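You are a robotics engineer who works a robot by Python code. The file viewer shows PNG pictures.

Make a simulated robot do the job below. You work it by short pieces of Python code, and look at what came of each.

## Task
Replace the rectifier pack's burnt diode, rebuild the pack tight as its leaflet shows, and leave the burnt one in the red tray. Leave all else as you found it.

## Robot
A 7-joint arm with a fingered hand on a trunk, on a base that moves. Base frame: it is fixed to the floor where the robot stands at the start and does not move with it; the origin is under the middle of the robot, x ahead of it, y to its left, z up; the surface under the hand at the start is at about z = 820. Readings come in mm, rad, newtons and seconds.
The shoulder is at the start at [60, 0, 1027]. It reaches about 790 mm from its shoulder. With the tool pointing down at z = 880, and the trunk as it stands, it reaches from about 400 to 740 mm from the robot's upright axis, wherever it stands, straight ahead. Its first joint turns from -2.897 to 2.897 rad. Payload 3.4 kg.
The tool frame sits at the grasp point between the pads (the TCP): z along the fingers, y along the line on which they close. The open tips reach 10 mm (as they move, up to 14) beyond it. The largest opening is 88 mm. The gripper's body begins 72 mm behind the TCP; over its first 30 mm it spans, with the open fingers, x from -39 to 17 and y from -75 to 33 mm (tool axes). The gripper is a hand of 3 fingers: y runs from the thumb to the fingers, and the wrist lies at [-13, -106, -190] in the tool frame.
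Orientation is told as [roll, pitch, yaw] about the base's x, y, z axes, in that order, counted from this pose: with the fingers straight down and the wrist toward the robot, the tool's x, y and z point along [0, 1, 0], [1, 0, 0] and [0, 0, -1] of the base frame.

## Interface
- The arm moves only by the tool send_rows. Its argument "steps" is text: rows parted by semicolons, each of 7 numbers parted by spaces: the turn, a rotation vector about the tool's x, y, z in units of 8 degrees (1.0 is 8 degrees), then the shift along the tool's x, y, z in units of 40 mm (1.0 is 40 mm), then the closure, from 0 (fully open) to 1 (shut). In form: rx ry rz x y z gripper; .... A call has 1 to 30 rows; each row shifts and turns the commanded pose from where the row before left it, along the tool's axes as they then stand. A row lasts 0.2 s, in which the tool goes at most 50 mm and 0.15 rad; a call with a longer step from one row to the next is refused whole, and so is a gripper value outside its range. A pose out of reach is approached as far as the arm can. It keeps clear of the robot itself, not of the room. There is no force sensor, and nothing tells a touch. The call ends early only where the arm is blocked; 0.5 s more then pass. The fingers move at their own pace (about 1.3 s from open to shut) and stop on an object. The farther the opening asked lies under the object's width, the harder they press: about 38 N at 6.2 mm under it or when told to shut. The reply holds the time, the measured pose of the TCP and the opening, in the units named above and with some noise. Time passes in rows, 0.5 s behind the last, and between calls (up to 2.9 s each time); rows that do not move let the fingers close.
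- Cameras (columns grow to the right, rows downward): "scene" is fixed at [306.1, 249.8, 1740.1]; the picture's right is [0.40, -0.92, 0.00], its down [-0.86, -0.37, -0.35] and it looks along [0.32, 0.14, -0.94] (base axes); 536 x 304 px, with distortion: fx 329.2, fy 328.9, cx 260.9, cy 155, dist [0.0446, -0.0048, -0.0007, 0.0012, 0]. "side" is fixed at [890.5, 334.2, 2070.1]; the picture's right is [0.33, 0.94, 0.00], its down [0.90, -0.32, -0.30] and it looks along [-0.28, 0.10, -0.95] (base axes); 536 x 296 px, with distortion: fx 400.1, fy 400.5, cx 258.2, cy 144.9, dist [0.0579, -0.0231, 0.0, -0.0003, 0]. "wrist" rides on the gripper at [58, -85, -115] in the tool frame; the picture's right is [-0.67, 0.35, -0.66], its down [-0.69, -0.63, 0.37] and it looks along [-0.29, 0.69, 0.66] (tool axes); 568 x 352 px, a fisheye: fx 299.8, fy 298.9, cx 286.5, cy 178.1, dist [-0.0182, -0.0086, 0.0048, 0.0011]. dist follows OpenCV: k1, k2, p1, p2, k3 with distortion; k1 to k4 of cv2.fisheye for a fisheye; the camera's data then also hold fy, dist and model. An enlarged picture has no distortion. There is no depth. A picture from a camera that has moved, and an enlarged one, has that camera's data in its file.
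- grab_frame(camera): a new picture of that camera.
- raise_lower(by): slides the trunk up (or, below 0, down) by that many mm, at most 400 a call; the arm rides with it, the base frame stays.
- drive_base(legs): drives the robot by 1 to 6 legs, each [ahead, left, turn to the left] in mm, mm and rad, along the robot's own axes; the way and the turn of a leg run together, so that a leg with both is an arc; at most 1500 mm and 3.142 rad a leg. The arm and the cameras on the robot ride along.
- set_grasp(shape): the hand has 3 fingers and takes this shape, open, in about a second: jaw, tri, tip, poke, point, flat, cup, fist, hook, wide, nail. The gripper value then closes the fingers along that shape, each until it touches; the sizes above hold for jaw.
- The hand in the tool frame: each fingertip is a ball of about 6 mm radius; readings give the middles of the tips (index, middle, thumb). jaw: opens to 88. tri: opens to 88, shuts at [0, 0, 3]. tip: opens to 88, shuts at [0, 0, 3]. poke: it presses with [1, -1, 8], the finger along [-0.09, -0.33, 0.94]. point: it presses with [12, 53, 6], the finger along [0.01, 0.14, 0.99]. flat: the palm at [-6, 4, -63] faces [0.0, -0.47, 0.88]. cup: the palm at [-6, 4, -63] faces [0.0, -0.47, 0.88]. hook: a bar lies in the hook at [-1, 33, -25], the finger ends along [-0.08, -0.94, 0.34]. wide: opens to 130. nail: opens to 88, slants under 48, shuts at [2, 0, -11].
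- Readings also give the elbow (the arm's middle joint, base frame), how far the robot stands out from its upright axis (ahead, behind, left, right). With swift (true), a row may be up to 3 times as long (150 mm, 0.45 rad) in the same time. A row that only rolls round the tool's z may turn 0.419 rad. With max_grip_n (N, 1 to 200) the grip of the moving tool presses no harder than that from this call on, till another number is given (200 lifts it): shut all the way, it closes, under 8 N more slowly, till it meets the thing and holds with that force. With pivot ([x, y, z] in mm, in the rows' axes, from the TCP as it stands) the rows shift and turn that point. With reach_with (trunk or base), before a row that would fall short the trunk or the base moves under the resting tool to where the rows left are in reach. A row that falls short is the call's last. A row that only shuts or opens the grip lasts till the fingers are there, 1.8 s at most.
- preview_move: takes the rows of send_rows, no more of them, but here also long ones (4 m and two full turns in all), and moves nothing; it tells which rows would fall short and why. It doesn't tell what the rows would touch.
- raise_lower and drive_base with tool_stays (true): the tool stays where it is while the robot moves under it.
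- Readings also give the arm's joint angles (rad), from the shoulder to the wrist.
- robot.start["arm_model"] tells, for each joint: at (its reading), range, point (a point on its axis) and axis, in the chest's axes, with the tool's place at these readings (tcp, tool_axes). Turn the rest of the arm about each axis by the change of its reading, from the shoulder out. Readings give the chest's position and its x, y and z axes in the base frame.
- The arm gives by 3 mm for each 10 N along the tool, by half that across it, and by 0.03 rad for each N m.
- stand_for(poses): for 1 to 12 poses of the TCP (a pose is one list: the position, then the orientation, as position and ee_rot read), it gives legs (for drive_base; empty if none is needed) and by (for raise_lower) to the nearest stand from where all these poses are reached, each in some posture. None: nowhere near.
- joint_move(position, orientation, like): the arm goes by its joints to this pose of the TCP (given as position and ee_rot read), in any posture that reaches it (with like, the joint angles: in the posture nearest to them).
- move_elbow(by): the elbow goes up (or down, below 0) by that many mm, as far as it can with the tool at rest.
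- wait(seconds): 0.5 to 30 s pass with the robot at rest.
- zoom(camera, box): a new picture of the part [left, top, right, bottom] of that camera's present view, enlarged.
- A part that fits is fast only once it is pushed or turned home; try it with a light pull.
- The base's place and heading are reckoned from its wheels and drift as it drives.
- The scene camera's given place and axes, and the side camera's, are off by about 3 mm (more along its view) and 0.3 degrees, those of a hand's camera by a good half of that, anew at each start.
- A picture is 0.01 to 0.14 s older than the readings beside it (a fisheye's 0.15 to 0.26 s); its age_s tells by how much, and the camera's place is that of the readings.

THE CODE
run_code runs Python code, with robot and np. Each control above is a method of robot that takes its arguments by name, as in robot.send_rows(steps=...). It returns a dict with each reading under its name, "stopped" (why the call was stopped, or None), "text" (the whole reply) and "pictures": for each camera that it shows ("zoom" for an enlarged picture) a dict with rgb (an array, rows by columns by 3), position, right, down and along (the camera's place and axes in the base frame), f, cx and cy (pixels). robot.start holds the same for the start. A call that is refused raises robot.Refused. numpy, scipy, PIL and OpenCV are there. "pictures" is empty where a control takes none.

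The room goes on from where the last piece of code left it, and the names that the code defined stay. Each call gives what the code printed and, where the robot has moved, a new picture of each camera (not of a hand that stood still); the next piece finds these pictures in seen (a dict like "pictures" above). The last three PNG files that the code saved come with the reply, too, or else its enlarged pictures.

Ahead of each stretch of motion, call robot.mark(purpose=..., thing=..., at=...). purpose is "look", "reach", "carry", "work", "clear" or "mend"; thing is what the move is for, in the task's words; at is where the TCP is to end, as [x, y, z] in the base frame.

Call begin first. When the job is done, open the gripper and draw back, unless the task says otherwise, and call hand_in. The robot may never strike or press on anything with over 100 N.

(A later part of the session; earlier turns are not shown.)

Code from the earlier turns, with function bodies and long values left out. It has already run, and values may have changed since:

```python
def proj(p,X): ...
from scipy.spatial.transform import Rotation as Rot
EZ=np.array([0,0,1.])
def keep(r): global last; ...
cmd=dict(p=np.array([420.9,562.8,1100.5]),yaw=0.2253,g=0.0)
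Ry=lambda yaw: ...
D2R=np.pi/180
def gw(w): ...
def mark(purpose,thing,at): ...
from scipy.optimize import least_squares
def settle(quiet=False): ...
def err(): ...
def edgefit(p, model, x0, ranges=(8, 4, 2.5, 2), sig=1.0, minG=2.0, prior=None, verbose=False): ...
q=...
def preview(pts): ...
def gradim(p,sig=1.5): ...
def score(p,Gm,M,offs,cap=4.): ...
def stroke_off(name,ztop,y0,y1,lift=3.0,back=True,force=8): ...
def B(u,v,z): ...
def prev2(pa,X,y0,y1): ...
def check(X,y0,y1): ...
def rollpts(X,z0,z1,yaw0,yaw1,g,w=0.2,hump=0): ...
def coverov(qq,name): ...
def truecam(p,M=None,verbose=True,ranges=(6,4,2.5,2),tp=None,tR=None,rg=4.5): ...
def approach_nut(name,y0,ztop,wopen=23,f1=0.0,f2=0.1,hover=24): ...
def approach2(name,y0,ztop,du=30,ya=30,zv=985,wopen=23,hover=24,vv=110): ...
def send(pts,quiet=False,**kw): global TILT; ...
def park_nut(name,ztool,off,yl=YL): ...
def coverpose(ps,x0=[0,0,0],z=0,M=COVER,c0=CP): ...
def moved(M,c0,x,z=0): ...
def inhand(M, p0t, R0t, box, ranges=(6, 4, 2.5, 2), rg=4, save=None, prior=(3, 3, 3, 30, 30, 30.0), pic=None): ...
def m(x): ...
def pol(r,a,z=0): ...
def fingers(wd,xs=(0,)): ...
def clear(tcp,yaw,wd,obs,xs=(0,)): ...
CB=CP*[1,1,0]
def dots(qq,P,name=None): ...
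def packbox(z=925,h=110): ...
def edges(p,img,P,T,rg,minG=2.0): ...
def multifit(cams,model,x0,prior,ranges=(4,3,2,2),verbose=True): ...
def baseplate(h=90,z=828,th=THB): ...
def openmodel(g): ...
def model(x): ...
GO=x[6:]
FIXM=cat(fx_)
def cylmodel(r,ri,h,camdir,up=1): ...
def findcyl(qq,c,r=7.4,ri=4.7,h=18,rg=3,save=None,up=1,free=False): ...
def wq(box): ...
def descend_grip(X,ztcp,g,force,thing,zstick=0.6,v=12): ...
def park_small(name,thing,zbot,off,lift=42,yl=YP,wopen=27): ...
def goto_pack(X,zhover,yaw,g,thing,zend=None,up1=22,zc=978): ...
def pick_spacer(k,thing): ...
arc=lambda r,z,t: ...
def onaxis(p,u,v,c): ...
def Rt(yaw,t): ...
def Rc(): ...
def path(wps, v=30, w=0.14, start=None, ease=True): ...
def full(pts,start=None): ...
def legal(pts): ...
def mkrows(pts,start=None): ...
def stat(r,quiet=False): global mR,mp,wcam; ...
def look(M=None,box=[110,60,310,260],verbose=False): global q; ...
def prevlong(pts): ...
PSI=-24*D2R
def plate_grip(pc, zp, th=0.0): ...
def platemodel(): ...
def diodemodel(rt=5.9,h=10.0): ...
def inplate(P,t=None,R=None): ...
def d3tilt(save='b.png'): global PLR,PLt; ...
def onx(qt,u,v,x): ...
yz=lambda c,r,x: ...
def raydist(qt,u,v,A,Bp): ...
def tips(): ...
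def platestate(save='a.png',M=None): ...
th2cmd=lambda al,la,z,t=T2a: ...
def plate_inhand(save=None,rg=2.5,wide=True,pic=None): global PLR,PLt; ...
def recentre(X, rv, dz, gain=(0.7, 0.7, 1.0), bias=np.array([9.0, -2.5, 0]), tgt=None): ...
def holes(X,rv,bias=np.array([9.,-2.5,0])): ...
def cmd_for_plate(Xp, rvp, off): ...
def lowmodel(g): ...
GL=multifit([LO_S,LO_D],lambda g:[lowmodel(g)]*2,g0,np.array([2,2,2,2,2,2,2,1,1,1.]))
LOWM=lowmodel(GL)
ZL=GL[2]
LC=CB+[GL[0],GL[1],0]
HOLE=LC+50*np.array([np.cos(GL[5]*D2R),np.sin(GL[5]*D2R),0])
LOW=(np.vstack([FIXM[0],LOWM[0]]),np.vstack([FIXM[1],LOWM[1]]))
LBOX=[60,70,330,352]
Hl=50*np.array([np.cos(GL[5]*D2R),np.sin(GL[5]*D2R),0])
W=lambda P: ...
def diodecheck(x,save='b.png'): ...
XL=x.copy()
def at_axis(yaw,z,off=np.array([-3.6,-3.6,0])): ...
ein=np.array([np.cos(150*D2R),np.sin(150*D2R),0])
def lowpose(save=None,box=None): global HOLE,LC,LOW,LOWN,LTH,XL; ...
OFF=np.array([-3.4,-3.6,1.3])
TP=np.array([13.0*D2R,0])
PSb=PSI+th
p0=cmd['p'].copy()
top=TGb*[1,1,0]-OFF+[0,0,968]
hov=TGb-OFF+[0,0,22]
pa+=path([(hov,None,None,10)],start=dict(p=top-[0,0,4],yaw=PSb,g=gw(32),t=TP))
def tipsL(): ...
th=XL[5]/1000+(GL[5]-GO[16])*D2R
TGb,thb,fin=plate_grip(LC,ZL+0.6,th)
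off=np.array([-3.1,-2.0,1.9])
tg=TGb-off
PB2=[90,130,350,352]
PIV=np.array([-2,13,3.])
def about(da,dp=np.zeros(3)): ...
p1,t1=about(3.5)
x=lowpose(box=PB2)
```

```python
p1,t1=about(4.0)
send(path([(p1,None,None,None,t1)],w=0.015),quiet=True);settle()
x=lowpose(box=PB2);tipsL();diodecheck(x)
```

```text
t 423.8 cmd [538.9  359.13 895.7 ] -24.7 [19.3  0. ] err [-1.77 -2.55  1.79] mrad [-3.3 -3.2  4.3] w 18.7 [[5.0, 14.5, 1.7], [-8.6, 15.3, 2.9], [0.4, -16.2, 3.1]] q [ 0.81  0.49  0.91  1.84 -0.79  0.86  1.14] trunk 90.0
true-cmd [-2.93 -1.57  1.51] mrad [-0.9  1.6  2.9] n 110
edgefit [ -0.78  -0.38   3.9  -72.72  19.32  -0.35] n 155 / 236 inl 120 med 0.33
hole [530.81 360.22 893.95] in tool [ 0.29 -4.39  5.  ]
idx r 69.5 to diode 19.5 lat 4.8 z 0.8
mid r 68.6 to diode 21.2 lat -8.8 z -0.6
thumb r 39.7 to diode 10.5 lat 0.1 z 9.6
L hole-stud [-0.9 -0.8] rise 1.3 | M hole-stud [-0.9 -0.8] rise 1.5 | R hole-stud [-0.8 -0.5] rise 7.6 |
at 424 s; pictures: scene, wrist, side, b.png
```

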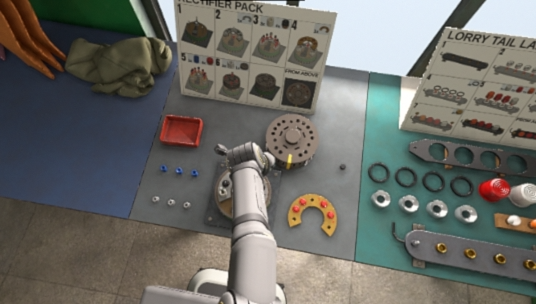

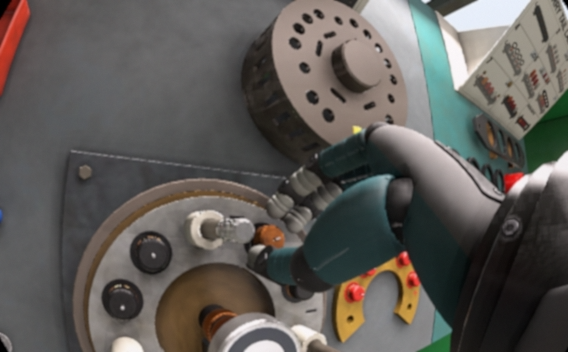

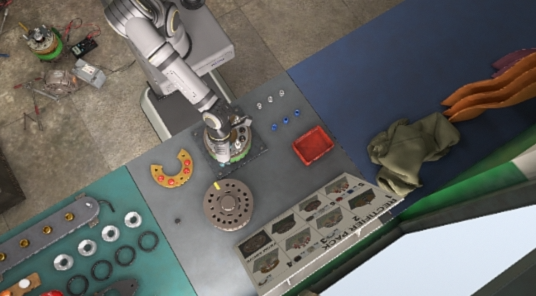

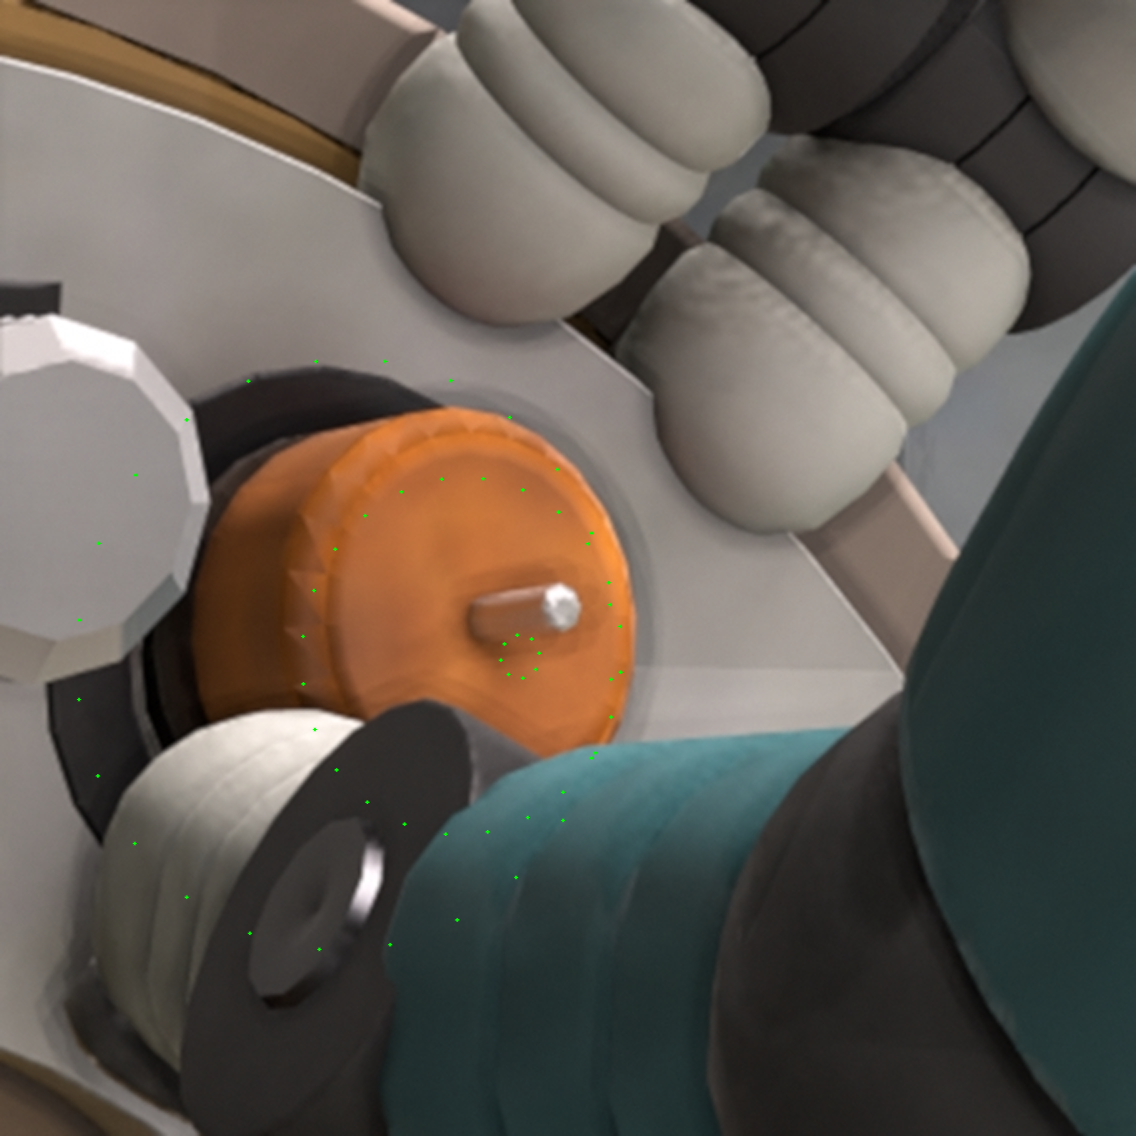

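```python
def lowpose(save=None,box=None):
    global LC,HOLE,LTH,LOWN,LOW,XL
    look(M=FIXM,box=box or LBOX)
    P0=LOWM[0]-(CB+[GL[0],GL[1],0]);rim=P0[:140]
    def m(x):
        R=Rot.from_rotvec(x[3:6]/1000).as_matrix();return (P0-[0,0,ZL])@R.T+CB+[x[0],x[1],ZL+x[2]],LOWM[1]@R.T
    Gm=gradim(q,2.0);cand=[]
    for a in range(-150,151,15):
        for b in range(-150,151,15):
            zmin=-((a*rim[:,1]-b*rim[:,0])/1000).min()
            for dz in (0,1,2):
                xx=np.array([0,0,zmin+dz,a,b,0.]);cand.append((score(q,Gm,m(xx),np.zeros((1,3)),cap=3)[0],xx))
    cand.sort(key=lambda c:-c[0]);fits=[edgefit(q,m,c[1],prior=np.array([2,2,3,40,40,30.]),ranges=(6,4,2.5,2)) for c in cand[:4]]
    x,n=max(fits,key=lambda f:f[1]);XL=x;print('plate',x,n)
    LC=CB+[x[0],x[1],0];LTH=x[5]/1000;LOWN=m(x)
    Hn=Rot.from_rotvec(x[3:6]/1000).apply(Hl)+LC+[0,0,ZL+x[2]];HOLE=Hn*[1,1,0]
    LOW=(np.vstack([FIXM[0],LOWN[0]]),np.vstack([FIXM[1],LOWN[1]]))
    print('hole',Hn,'in tool',q['tR'].T@(Hn-q['tp']))
    if save:dots(q,LOW[0],save)
    return x
x=lowpose('a.png',box=PB2);diodecheck(x)
```

```text
true-cmd [-2.94 -1.6   1.49] mrad [-1.1  1.3  2.9] n 110
plate [-0.83 -0.64  0.1   4.63  5.24 -0.35] 169
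hole [530.77 359.96 889.83] in tool [ 0.08 -2.97  8.85]
L hole-stud [-0.8 -0.6] rise 0.4 | M hole-stud [-0.8 -0.6] rise -0.0 | R hole-stud [-0.9 -0.6] rise -0.1 |
at 424 s; pictures: a.png, b.png
```

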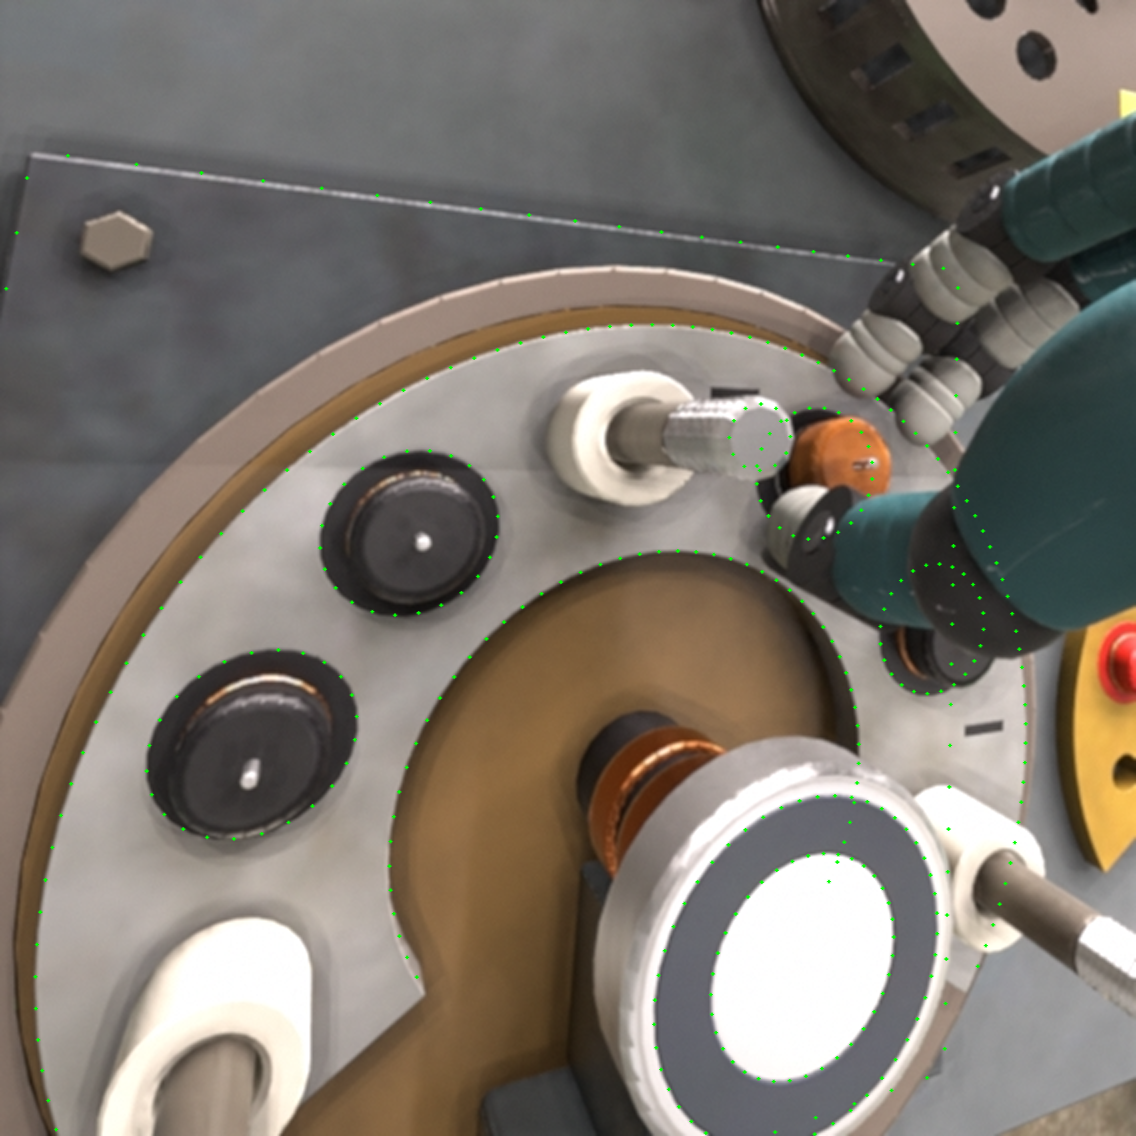

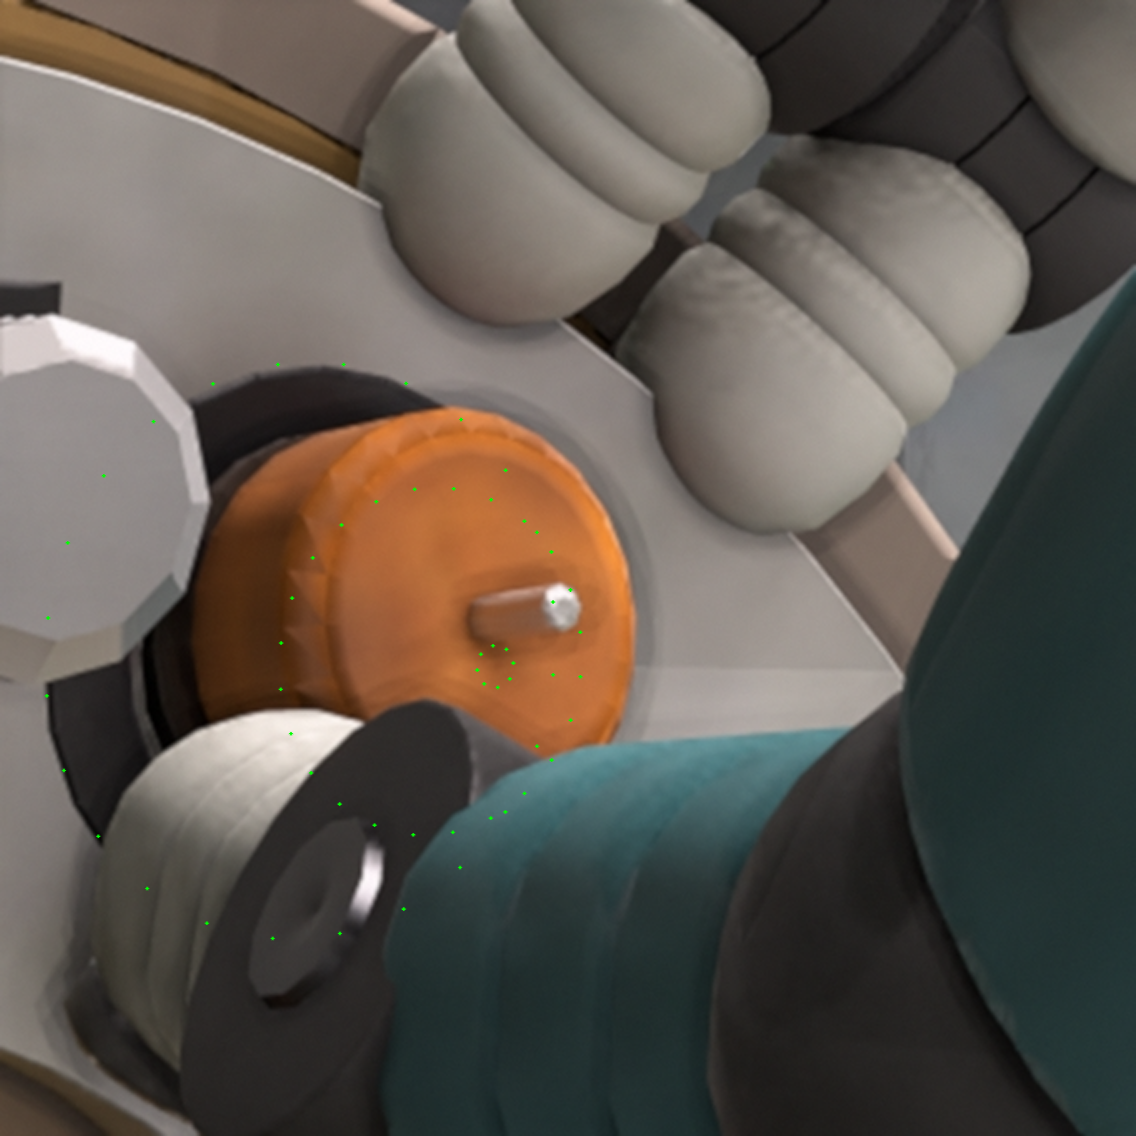

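```python
eb=Ry(PSb)[:,1];lb=Ry(PSb)[:,0]
def pinpos(th,ph,dz=0):
    # diode leaning outward by th on the pocket's outer rim, low corner dz over the floor
    u=np.sin(th)*eb+np.cos(th)*EZ;w=np.cos(th)*eb-np.sin(th)*EZ
    rimp=HOLE+7.6*eb+[0,0,ZL];corner=rimp-u*(4-dz)/np.cos(th)
    return corner-7.4*w+18.4*u+ph*lb
def tiltfrom(u,v,box=[245,200,315,270]):
    pz=wq(box);so=least_squares(lambda a:proj(pz,pinpos(a[0],a[1]))*2-[u,v],[0.1,0]);print('tilt',so.x,'inner corner over rim',14.8*np.sin(so.x[0])-4)
tiltfrom(561,607)
```

```text
tilt [ 0.18 -0.29] inner corner over rim -1.4043062800906152
at 424 s; pictures: 1031_zoom.png
```

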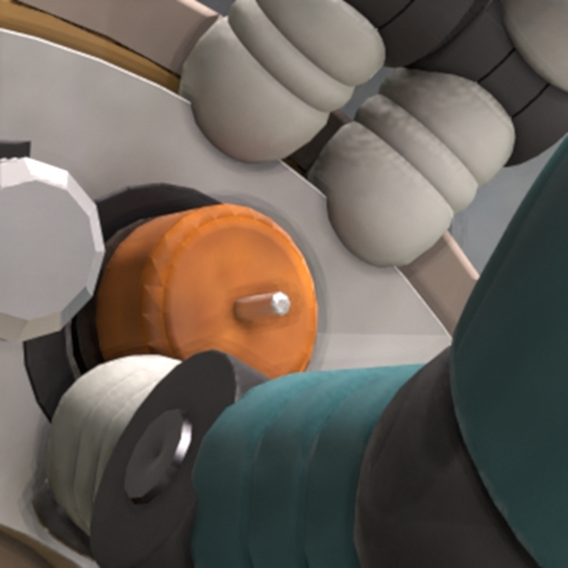

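```python
p1,t1=about(4.0)
send(path([(p1,None,None,None,t1)],w=0.014),quiet=True,max_grip_n=6);settle()
x=lowpose(box=PB2);tipsL();diodecheck(x)
```

```text
t 426.1 cmd [539.38 358.91 896.47] -24.7 [23.3  0. ] err [-2.31 -1.54  1.51] mrad [ 0.5 -0.5 -1.6] w 20.5 [[4.7, 14.4, 3.2], [-8.6, 16.1, 4.5], [-0.3, -17.6, 2.0]] q [ 0.81  0.55  0.92  1.78 -0.73  0.94  1.07] trunk 90.0
true-cmd [-3.05 -1.02  2.18] mrad [ 1.5  4.4 -1.1] n 114
plate [-0.93 -0.12  1.64 19.91 15.39  0.39] 177
hole [530.67 360.52 890.68] in tool [ 0.02 -2.54  9.81]
idx r 68.7 to diode 18.8 lat 4.7 z -0.1
mid r 68.5 to diode 21.0 lat -8.6 z -1.9
thumb r 39.4 to diode 10.7 lat -0.3 z 13.8
L hole-stud [-1.  -0.1] rise 2.9 | M hole-stud [-1. -0.] rise 1.3 | R hole-stud [-1. -0.] rise 0.7 |
at 426 s; pictures: scene, wrist, side, b.png
```

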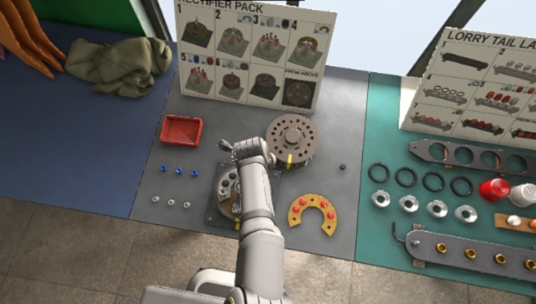

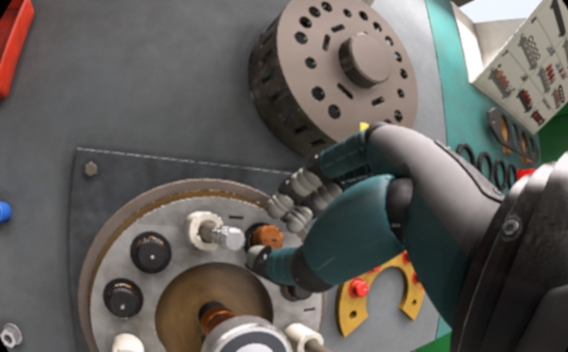

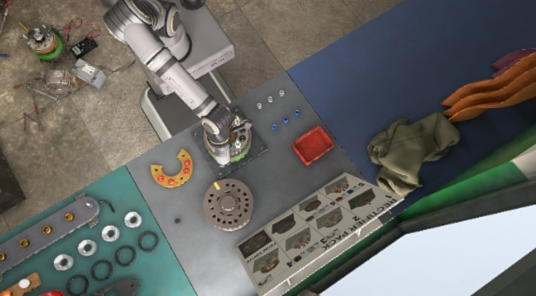

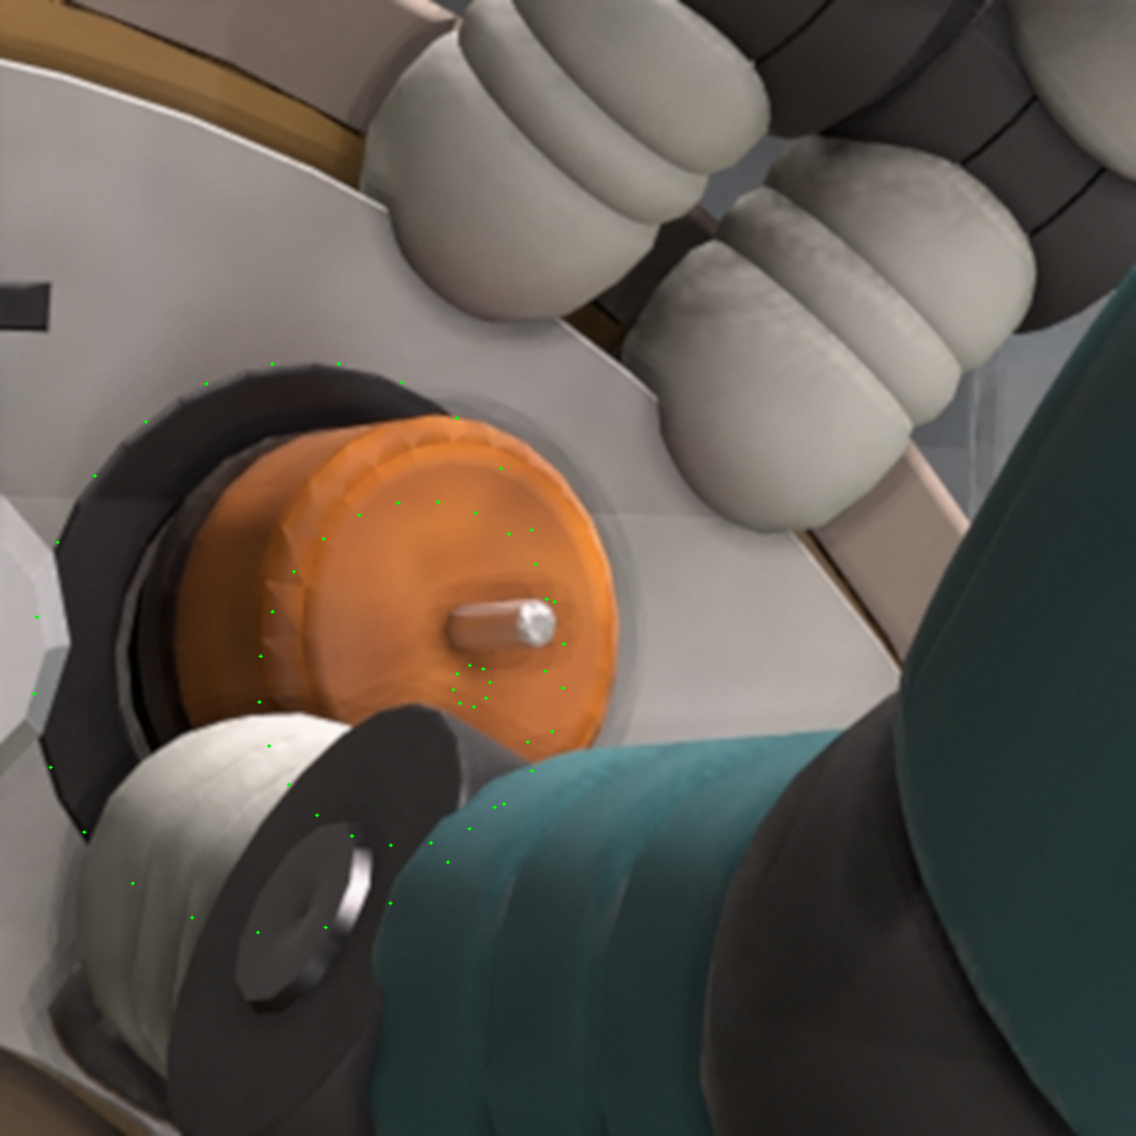

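```python
YJ=-46*D2R;TJ=np.array([2.5*D2R,0]);GJ=np.array([-1.2,0.8,0]);off=np.array([-3.0,-1.6,1.6])
HOLE=np.array([530.7,360.3,0]);DC_=HOLE+1.6*eb
tg=DC_+[0,0,ZL+10.9]-Rt(YJ,TJ)@GJ-off
p0=cmd['p'].copy()
mark('mend','burnt diode',tg+off)
send([(p0,cmd['yaw'],gw(29))],quiet=True)
pa=path([(p0+[0,0,8.5]+0.5*eb,None,None,4,np.array([20*D2R,0])),(tg+[0,0,4.5]+2*eb,YJ,gw(27),4,np.array([11*D2R,0])),(tg+[0,0,2],None,gw(24.5),3,TJ),(tg,None,None,2)],w=0.1)
print(len(pa),preview(pa))
send(pa,quiet=True);settle()
PB3=[100,120,350,352];x=lowpose('a.png',box=PB3);PSb0=PSb;tipsL();diodecheck(x)
print('diode in tool',q['tR'].T@(HOLE+1.6*eb+[0,0,ZL+7.5]-q['tp']))
```

```text
10 every row is in reach
t 430.0 cmd [535.46 362.64 899.37] -46.0 [2.5 0. ] err [-1.58 -2.56  2.64] mrad [ 3.9 -0.8  1.4] w 24.2 [[5.0, 18.4, 2.7], [-8.8, 18.3, 2.8], [-0.2, -19.2, 2.3]] q [ 0.53  0.38  0.75  1.96 -1.07  0.96  1.86] trunk 90.0
true-cmd [-2.86 -1.69  3.05] mrad [-1.   3.2 -2.2] n 88
plate [-0.93 -0.62 -0.2  -3.35 -3.63 -1.78] 117
hole [530.65 359.91 890.05] in tool [-2.08 -0.05 12.39]
idx r 69.9 to diode 20.2 lat -0.3 z 8.8
mid r 64.5 to diode 19.9 lat -13.1 z 8.8
thumb r 36.7 to diode 18.8 lat 8.6 z 11.0
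L hole-stud [-0.8 -0.6] rise -0.4 | M hole-stud [-0.9 -0.7] rise -0.1 | R hole-stud [-1.  -0.6] rise -0.1 | 
diode in tool [-1.52  1.1   4.85]
at 430 s; pictures: scene, wrist, side, a.png, b.png
```

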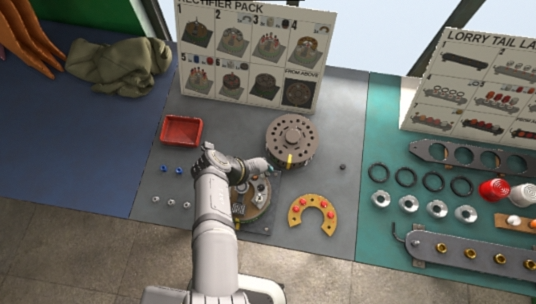

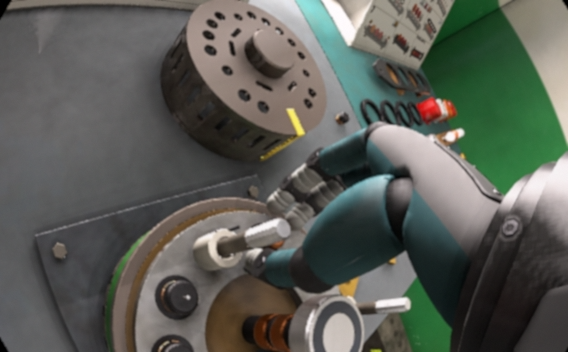

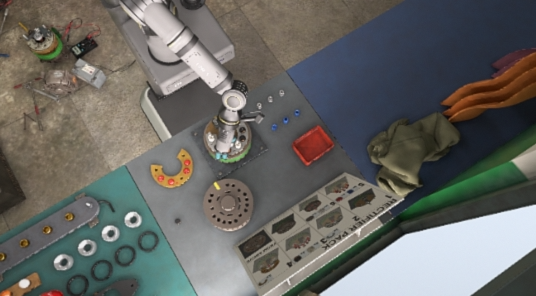

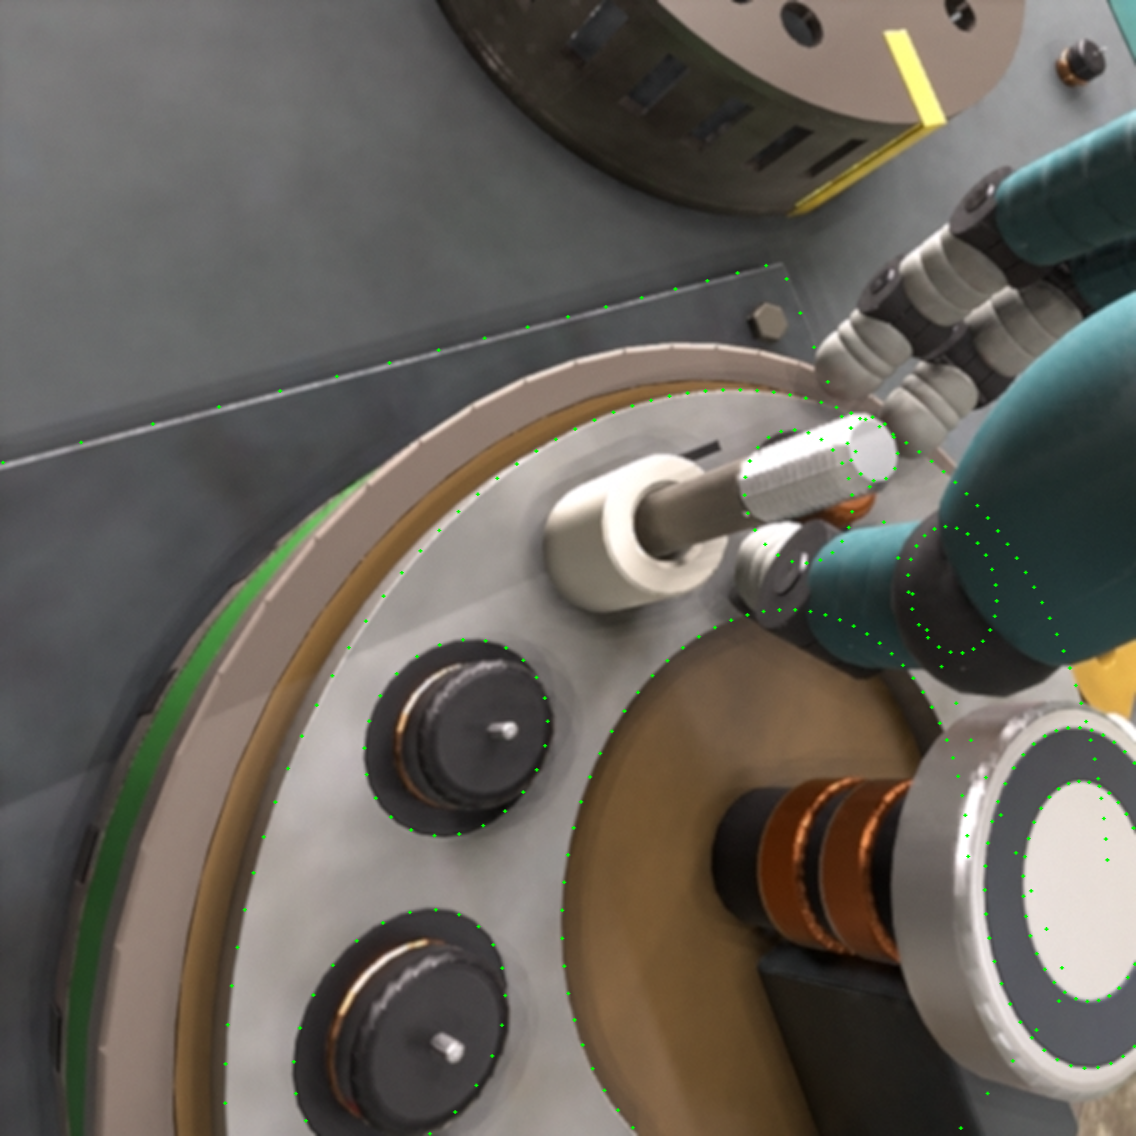

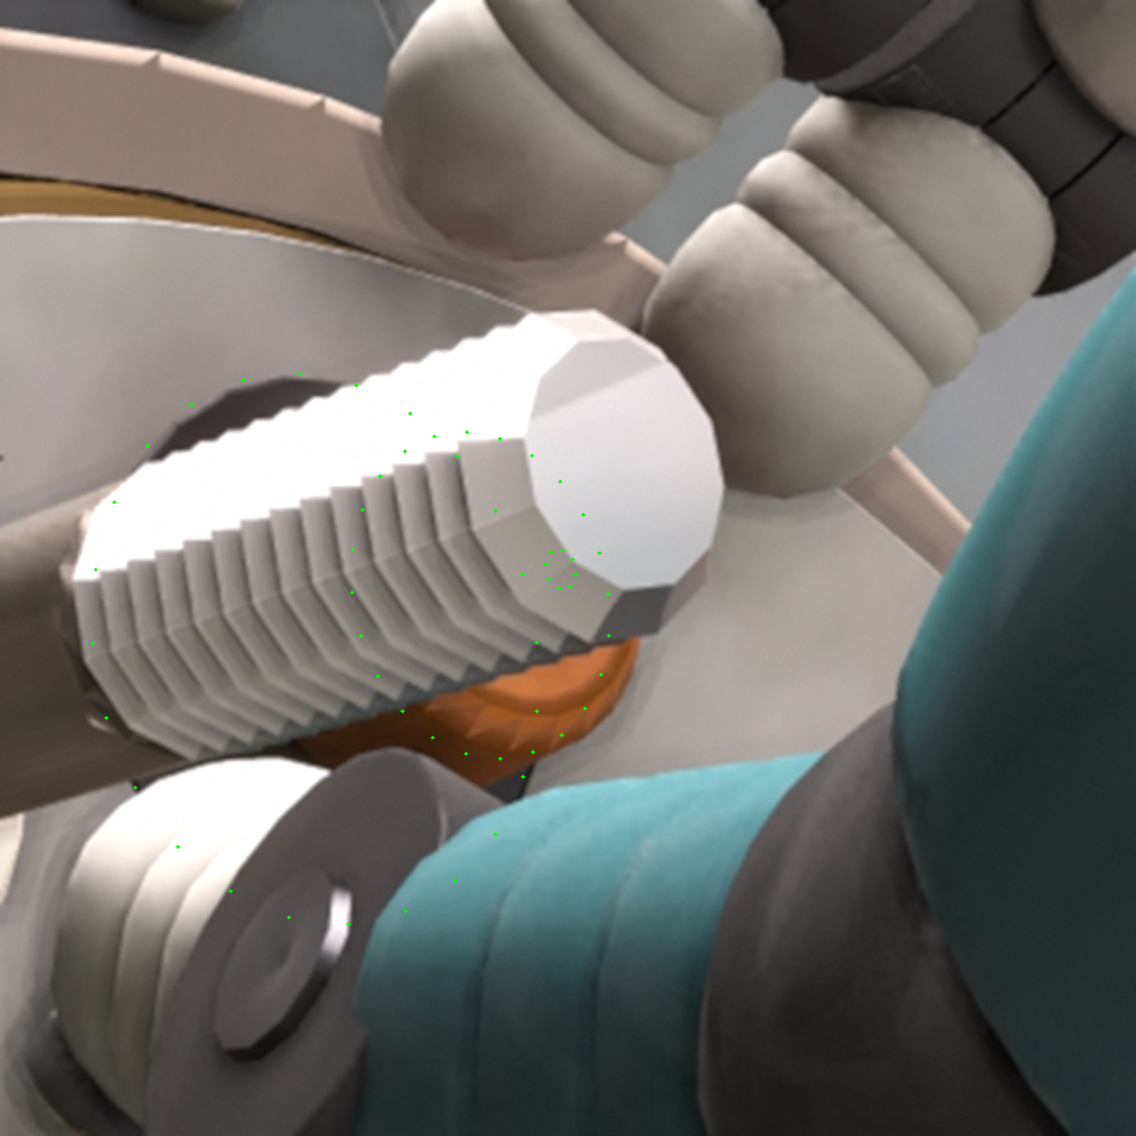

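```python
tg=cmd['p']+[0,0,-1.6]
mark('reach','burnt diode',tg+off)
send([(tg,YJ,cmd['g']),(tg,YJ,cmd['g']),(tg,YJ,gw(7))],quiet=True,max_grip_n=8);settle()
PSb=YJ;x=lowpose(box=PB3);tipsL();diodecheck(x,'a.png')
```

```text
t 432.5 cmd [535.46 362.64 897.77] -46.0 [2.5 0. ] err [-1.71 -2.08  2.5 ] mrad [ 2.1 -0.4  0.7] w 12.4 [[5.1, 13.3, 3.8], [-9.3, 9.6, 3.0], [-0.1, -10.8, 1.9]] q [ 0.53  0.38  0.74  1.97 -1.08  0.96  1.87] trunk 90.0
true-cmd [-3.1  -0.59  2.36] mrad [ 6.1  4.9 -1.8] n 80
plate [-1.   -0.08 -0.16  4.2  -4.82 -0.77] 120
hole [530.59 360.5  890.06] in tool [-2.36  0.41 10.07]
idx r 65.2 to diode 15.2 lat 7.4 z 5.6
mid r 55.7 to diode 11.8 lat -7.0 z 6.6
thumb r 42.6 to diode 11.0 lat 2.3 z 8.8
L hole-stud [-0.9 -0. ] rise -0.1 | M hole-stud [-1.  -0.1] rise 0.1 | R hole-stud [-1.  -0.1] rise -0.4 |
at 433 s; pictures: scene, wrist, side, a.png
```

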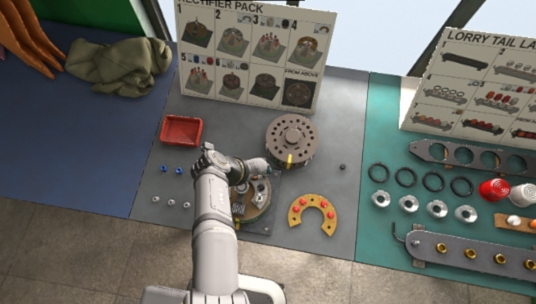

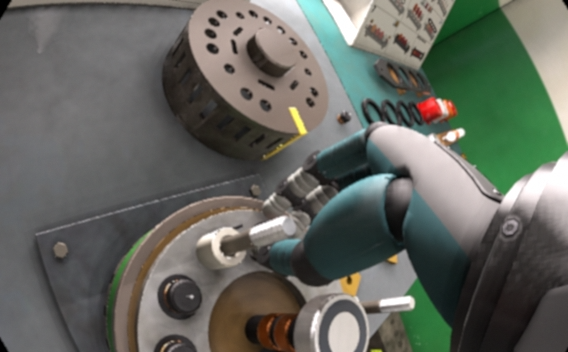

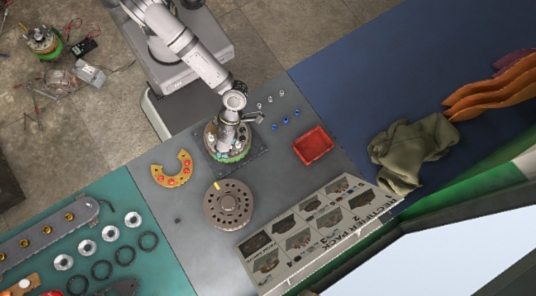

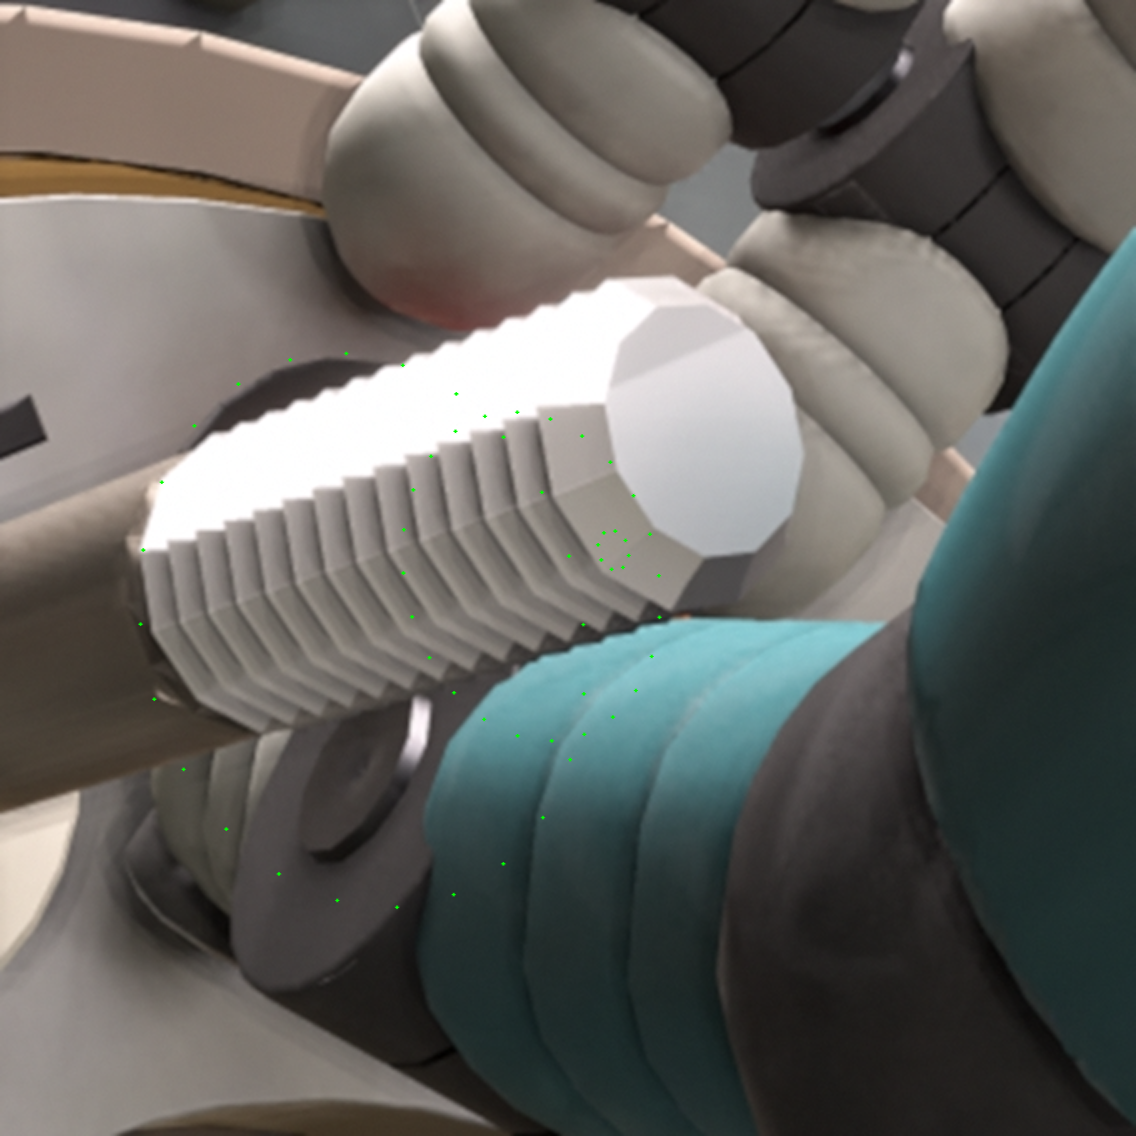

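```python
ei=np.array([np.cos(148*D2R),np.sin(148*D2R),0]);p0=cmd['p'].copy()
mark('work','burnt diode',p0+off+4.5*ei+[0,0,7])
send(path([(p0+[0,0,2.5],None,None,1.25),(p0+[0,0,2.6],None,None,0.1),(p0+4.5*ei+[0,0,7],None,None,1.2)]),quiet=True);settle()
x=lowpose('a.png',box=PB3);tipsL();diodecheck(x)
```

```text
t 435.2 cmd [531.65 365.02 904.77] -46.0 [2.5 0. ] err [ 0.02 -1.55  1.56] mrad [ 3.8 -2.7  2.3] w 13.0 [[6.6, 15.1, 4.4], [-8.8, 11.3, 3.6], [0.3, -10.0, 1.6]] q [ 0.53  0.36  0.75  1.97 -1.05  0.96  1.86] trunk 90.0
true-cmd [-0.64 -2.04  1.29] mrad [7.9 4.  0.7] n 107
plate [ -1.04   0.3    2.37  17.62 -53.27  -2.17] 130
hole [530.47 360.79 894.75] in tool [-1.94  1.79 11.23]
idx r 66.0 to diode 16.1 lat 8.5 z 10.9
mid r 56.0 to diode 12.0 lat -6.9 z 11.8
thumb r 42.1 to diode 11.5 lat 2.2 z 15.0
L hole-stud [-0.7  0.4] rise 1.8 | M hole-stud [-0.9  0.3] rise 5.2 | R hole-stud [-0.9  0.4] rise 1.3 |
at 435 s; pictures: scene, wrist, side, a.png, b.png
```

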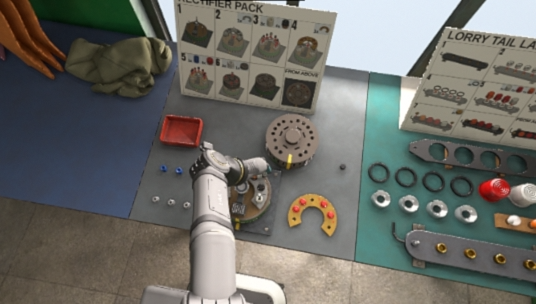

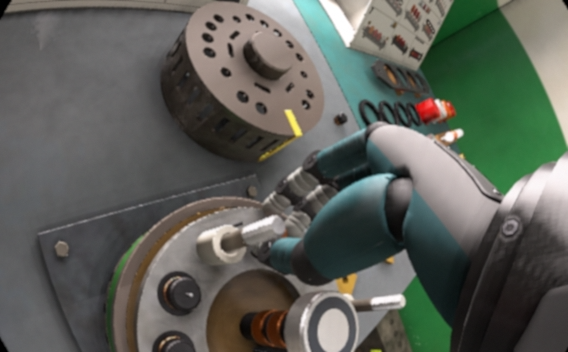

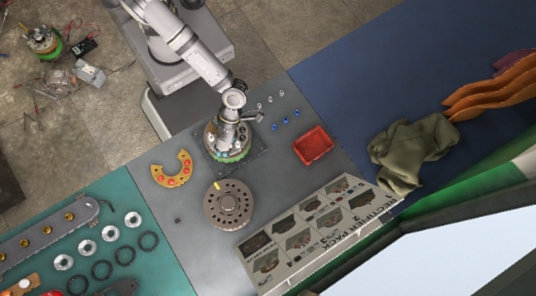

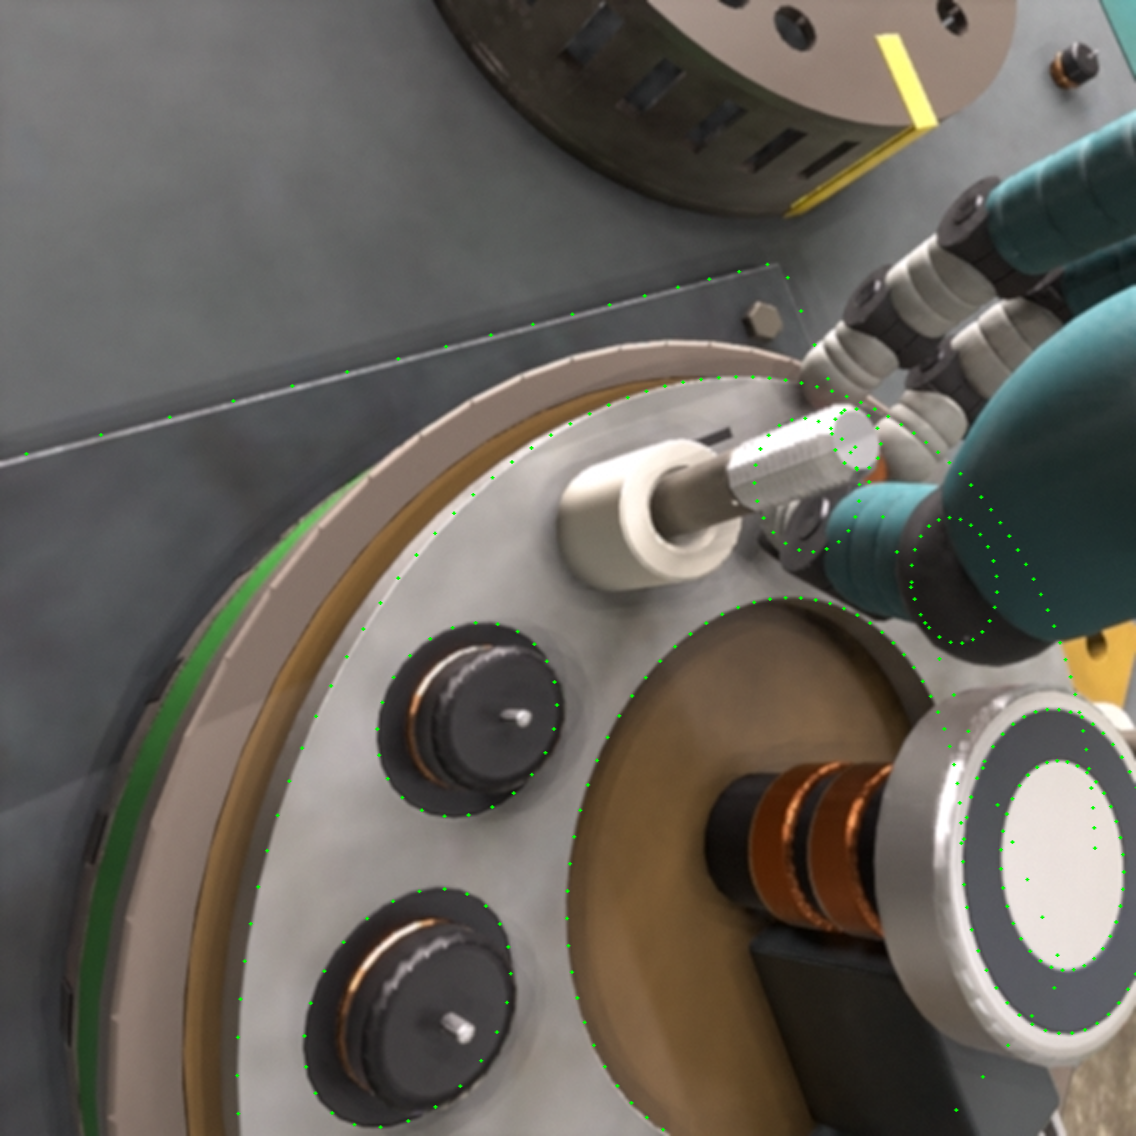

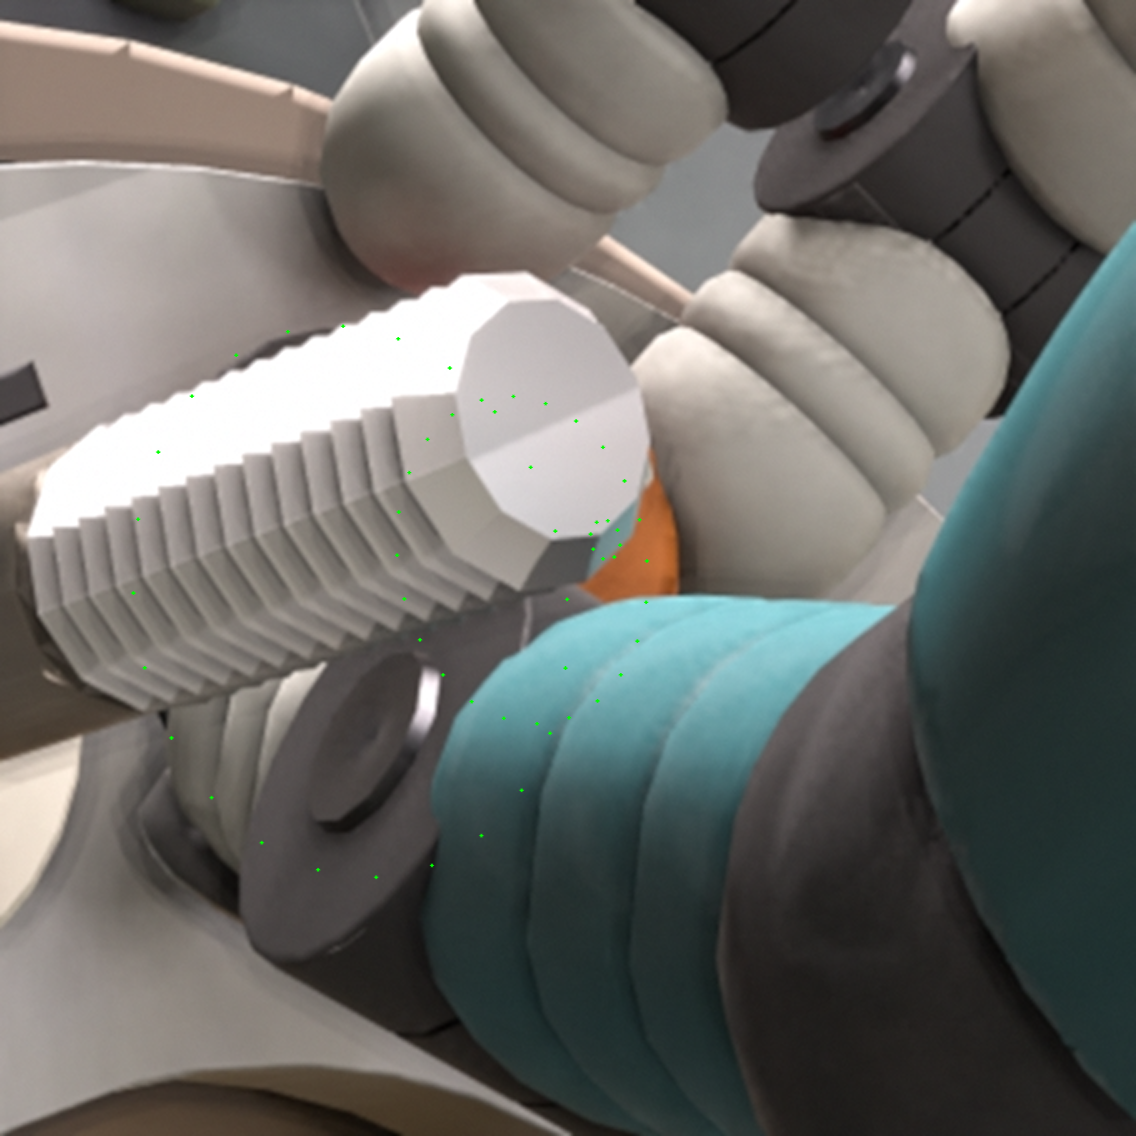

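```python
p1=p0+[0,0,1.2]
mark('mend','burnt diode',p1+off+[0,0,1.5])
send(path([(p1,None,None,1.8)])+[(p1,YJ,gw(21))],quiet=True)
p2=p1+[0,0,2.2];t2=np.array([1.0*D2R,0])
send([(p2,YJ,cmd['g'],t2),(p2,YJ,cmd['g']),(p2,YJ,gw(7))],quiet=True,max_grip_n=8);settle()
x=lowpose('a.png',box=PB3);tipsL();diodecheck(x)
```

```text
t 440.6 cmd [535.46 362.64 901.17] -46.0 [1. 0.] err [-3.09 -0.93  0.87] mrad [ 2.8 -1.1  1.6] w 8.1 [[4.6, 9.1, 4.0], [-10.5, 9.8, 1.6], [1.5, -11.6, 1.9]] q [ 0.51  0.37  0.73  1.98 -1.09  0.96  1.89] trunk 90.0
true-cmd [-2.81 -1.8   2.05] mrad [5.5 5.4 0.9] n 87
plate [-0.49 -0.49  0.08  5.01  5.19 -7.13] 129
hole [531.01 359.78 889.8 ] in tool [-1.91 -0.04 13.43]
idx r 61.4 to diode 11.4 lat 6.5 z 9.0
mid r 55.8 to diode 13.3 lat -8.6 z 11.3
thumb r 42.9 to diode 11.8 lat 3.4 z 11.6
L hole-stud [-0.2 -0.3] rise 0.4 | M hole-stud [-0.4 -0.8] rise -0.1 | R hole-stud [-0.9 -0.4] rise -0.2 |
at 441 s; pictures: scene, wrist, side, a.png, b.png
```

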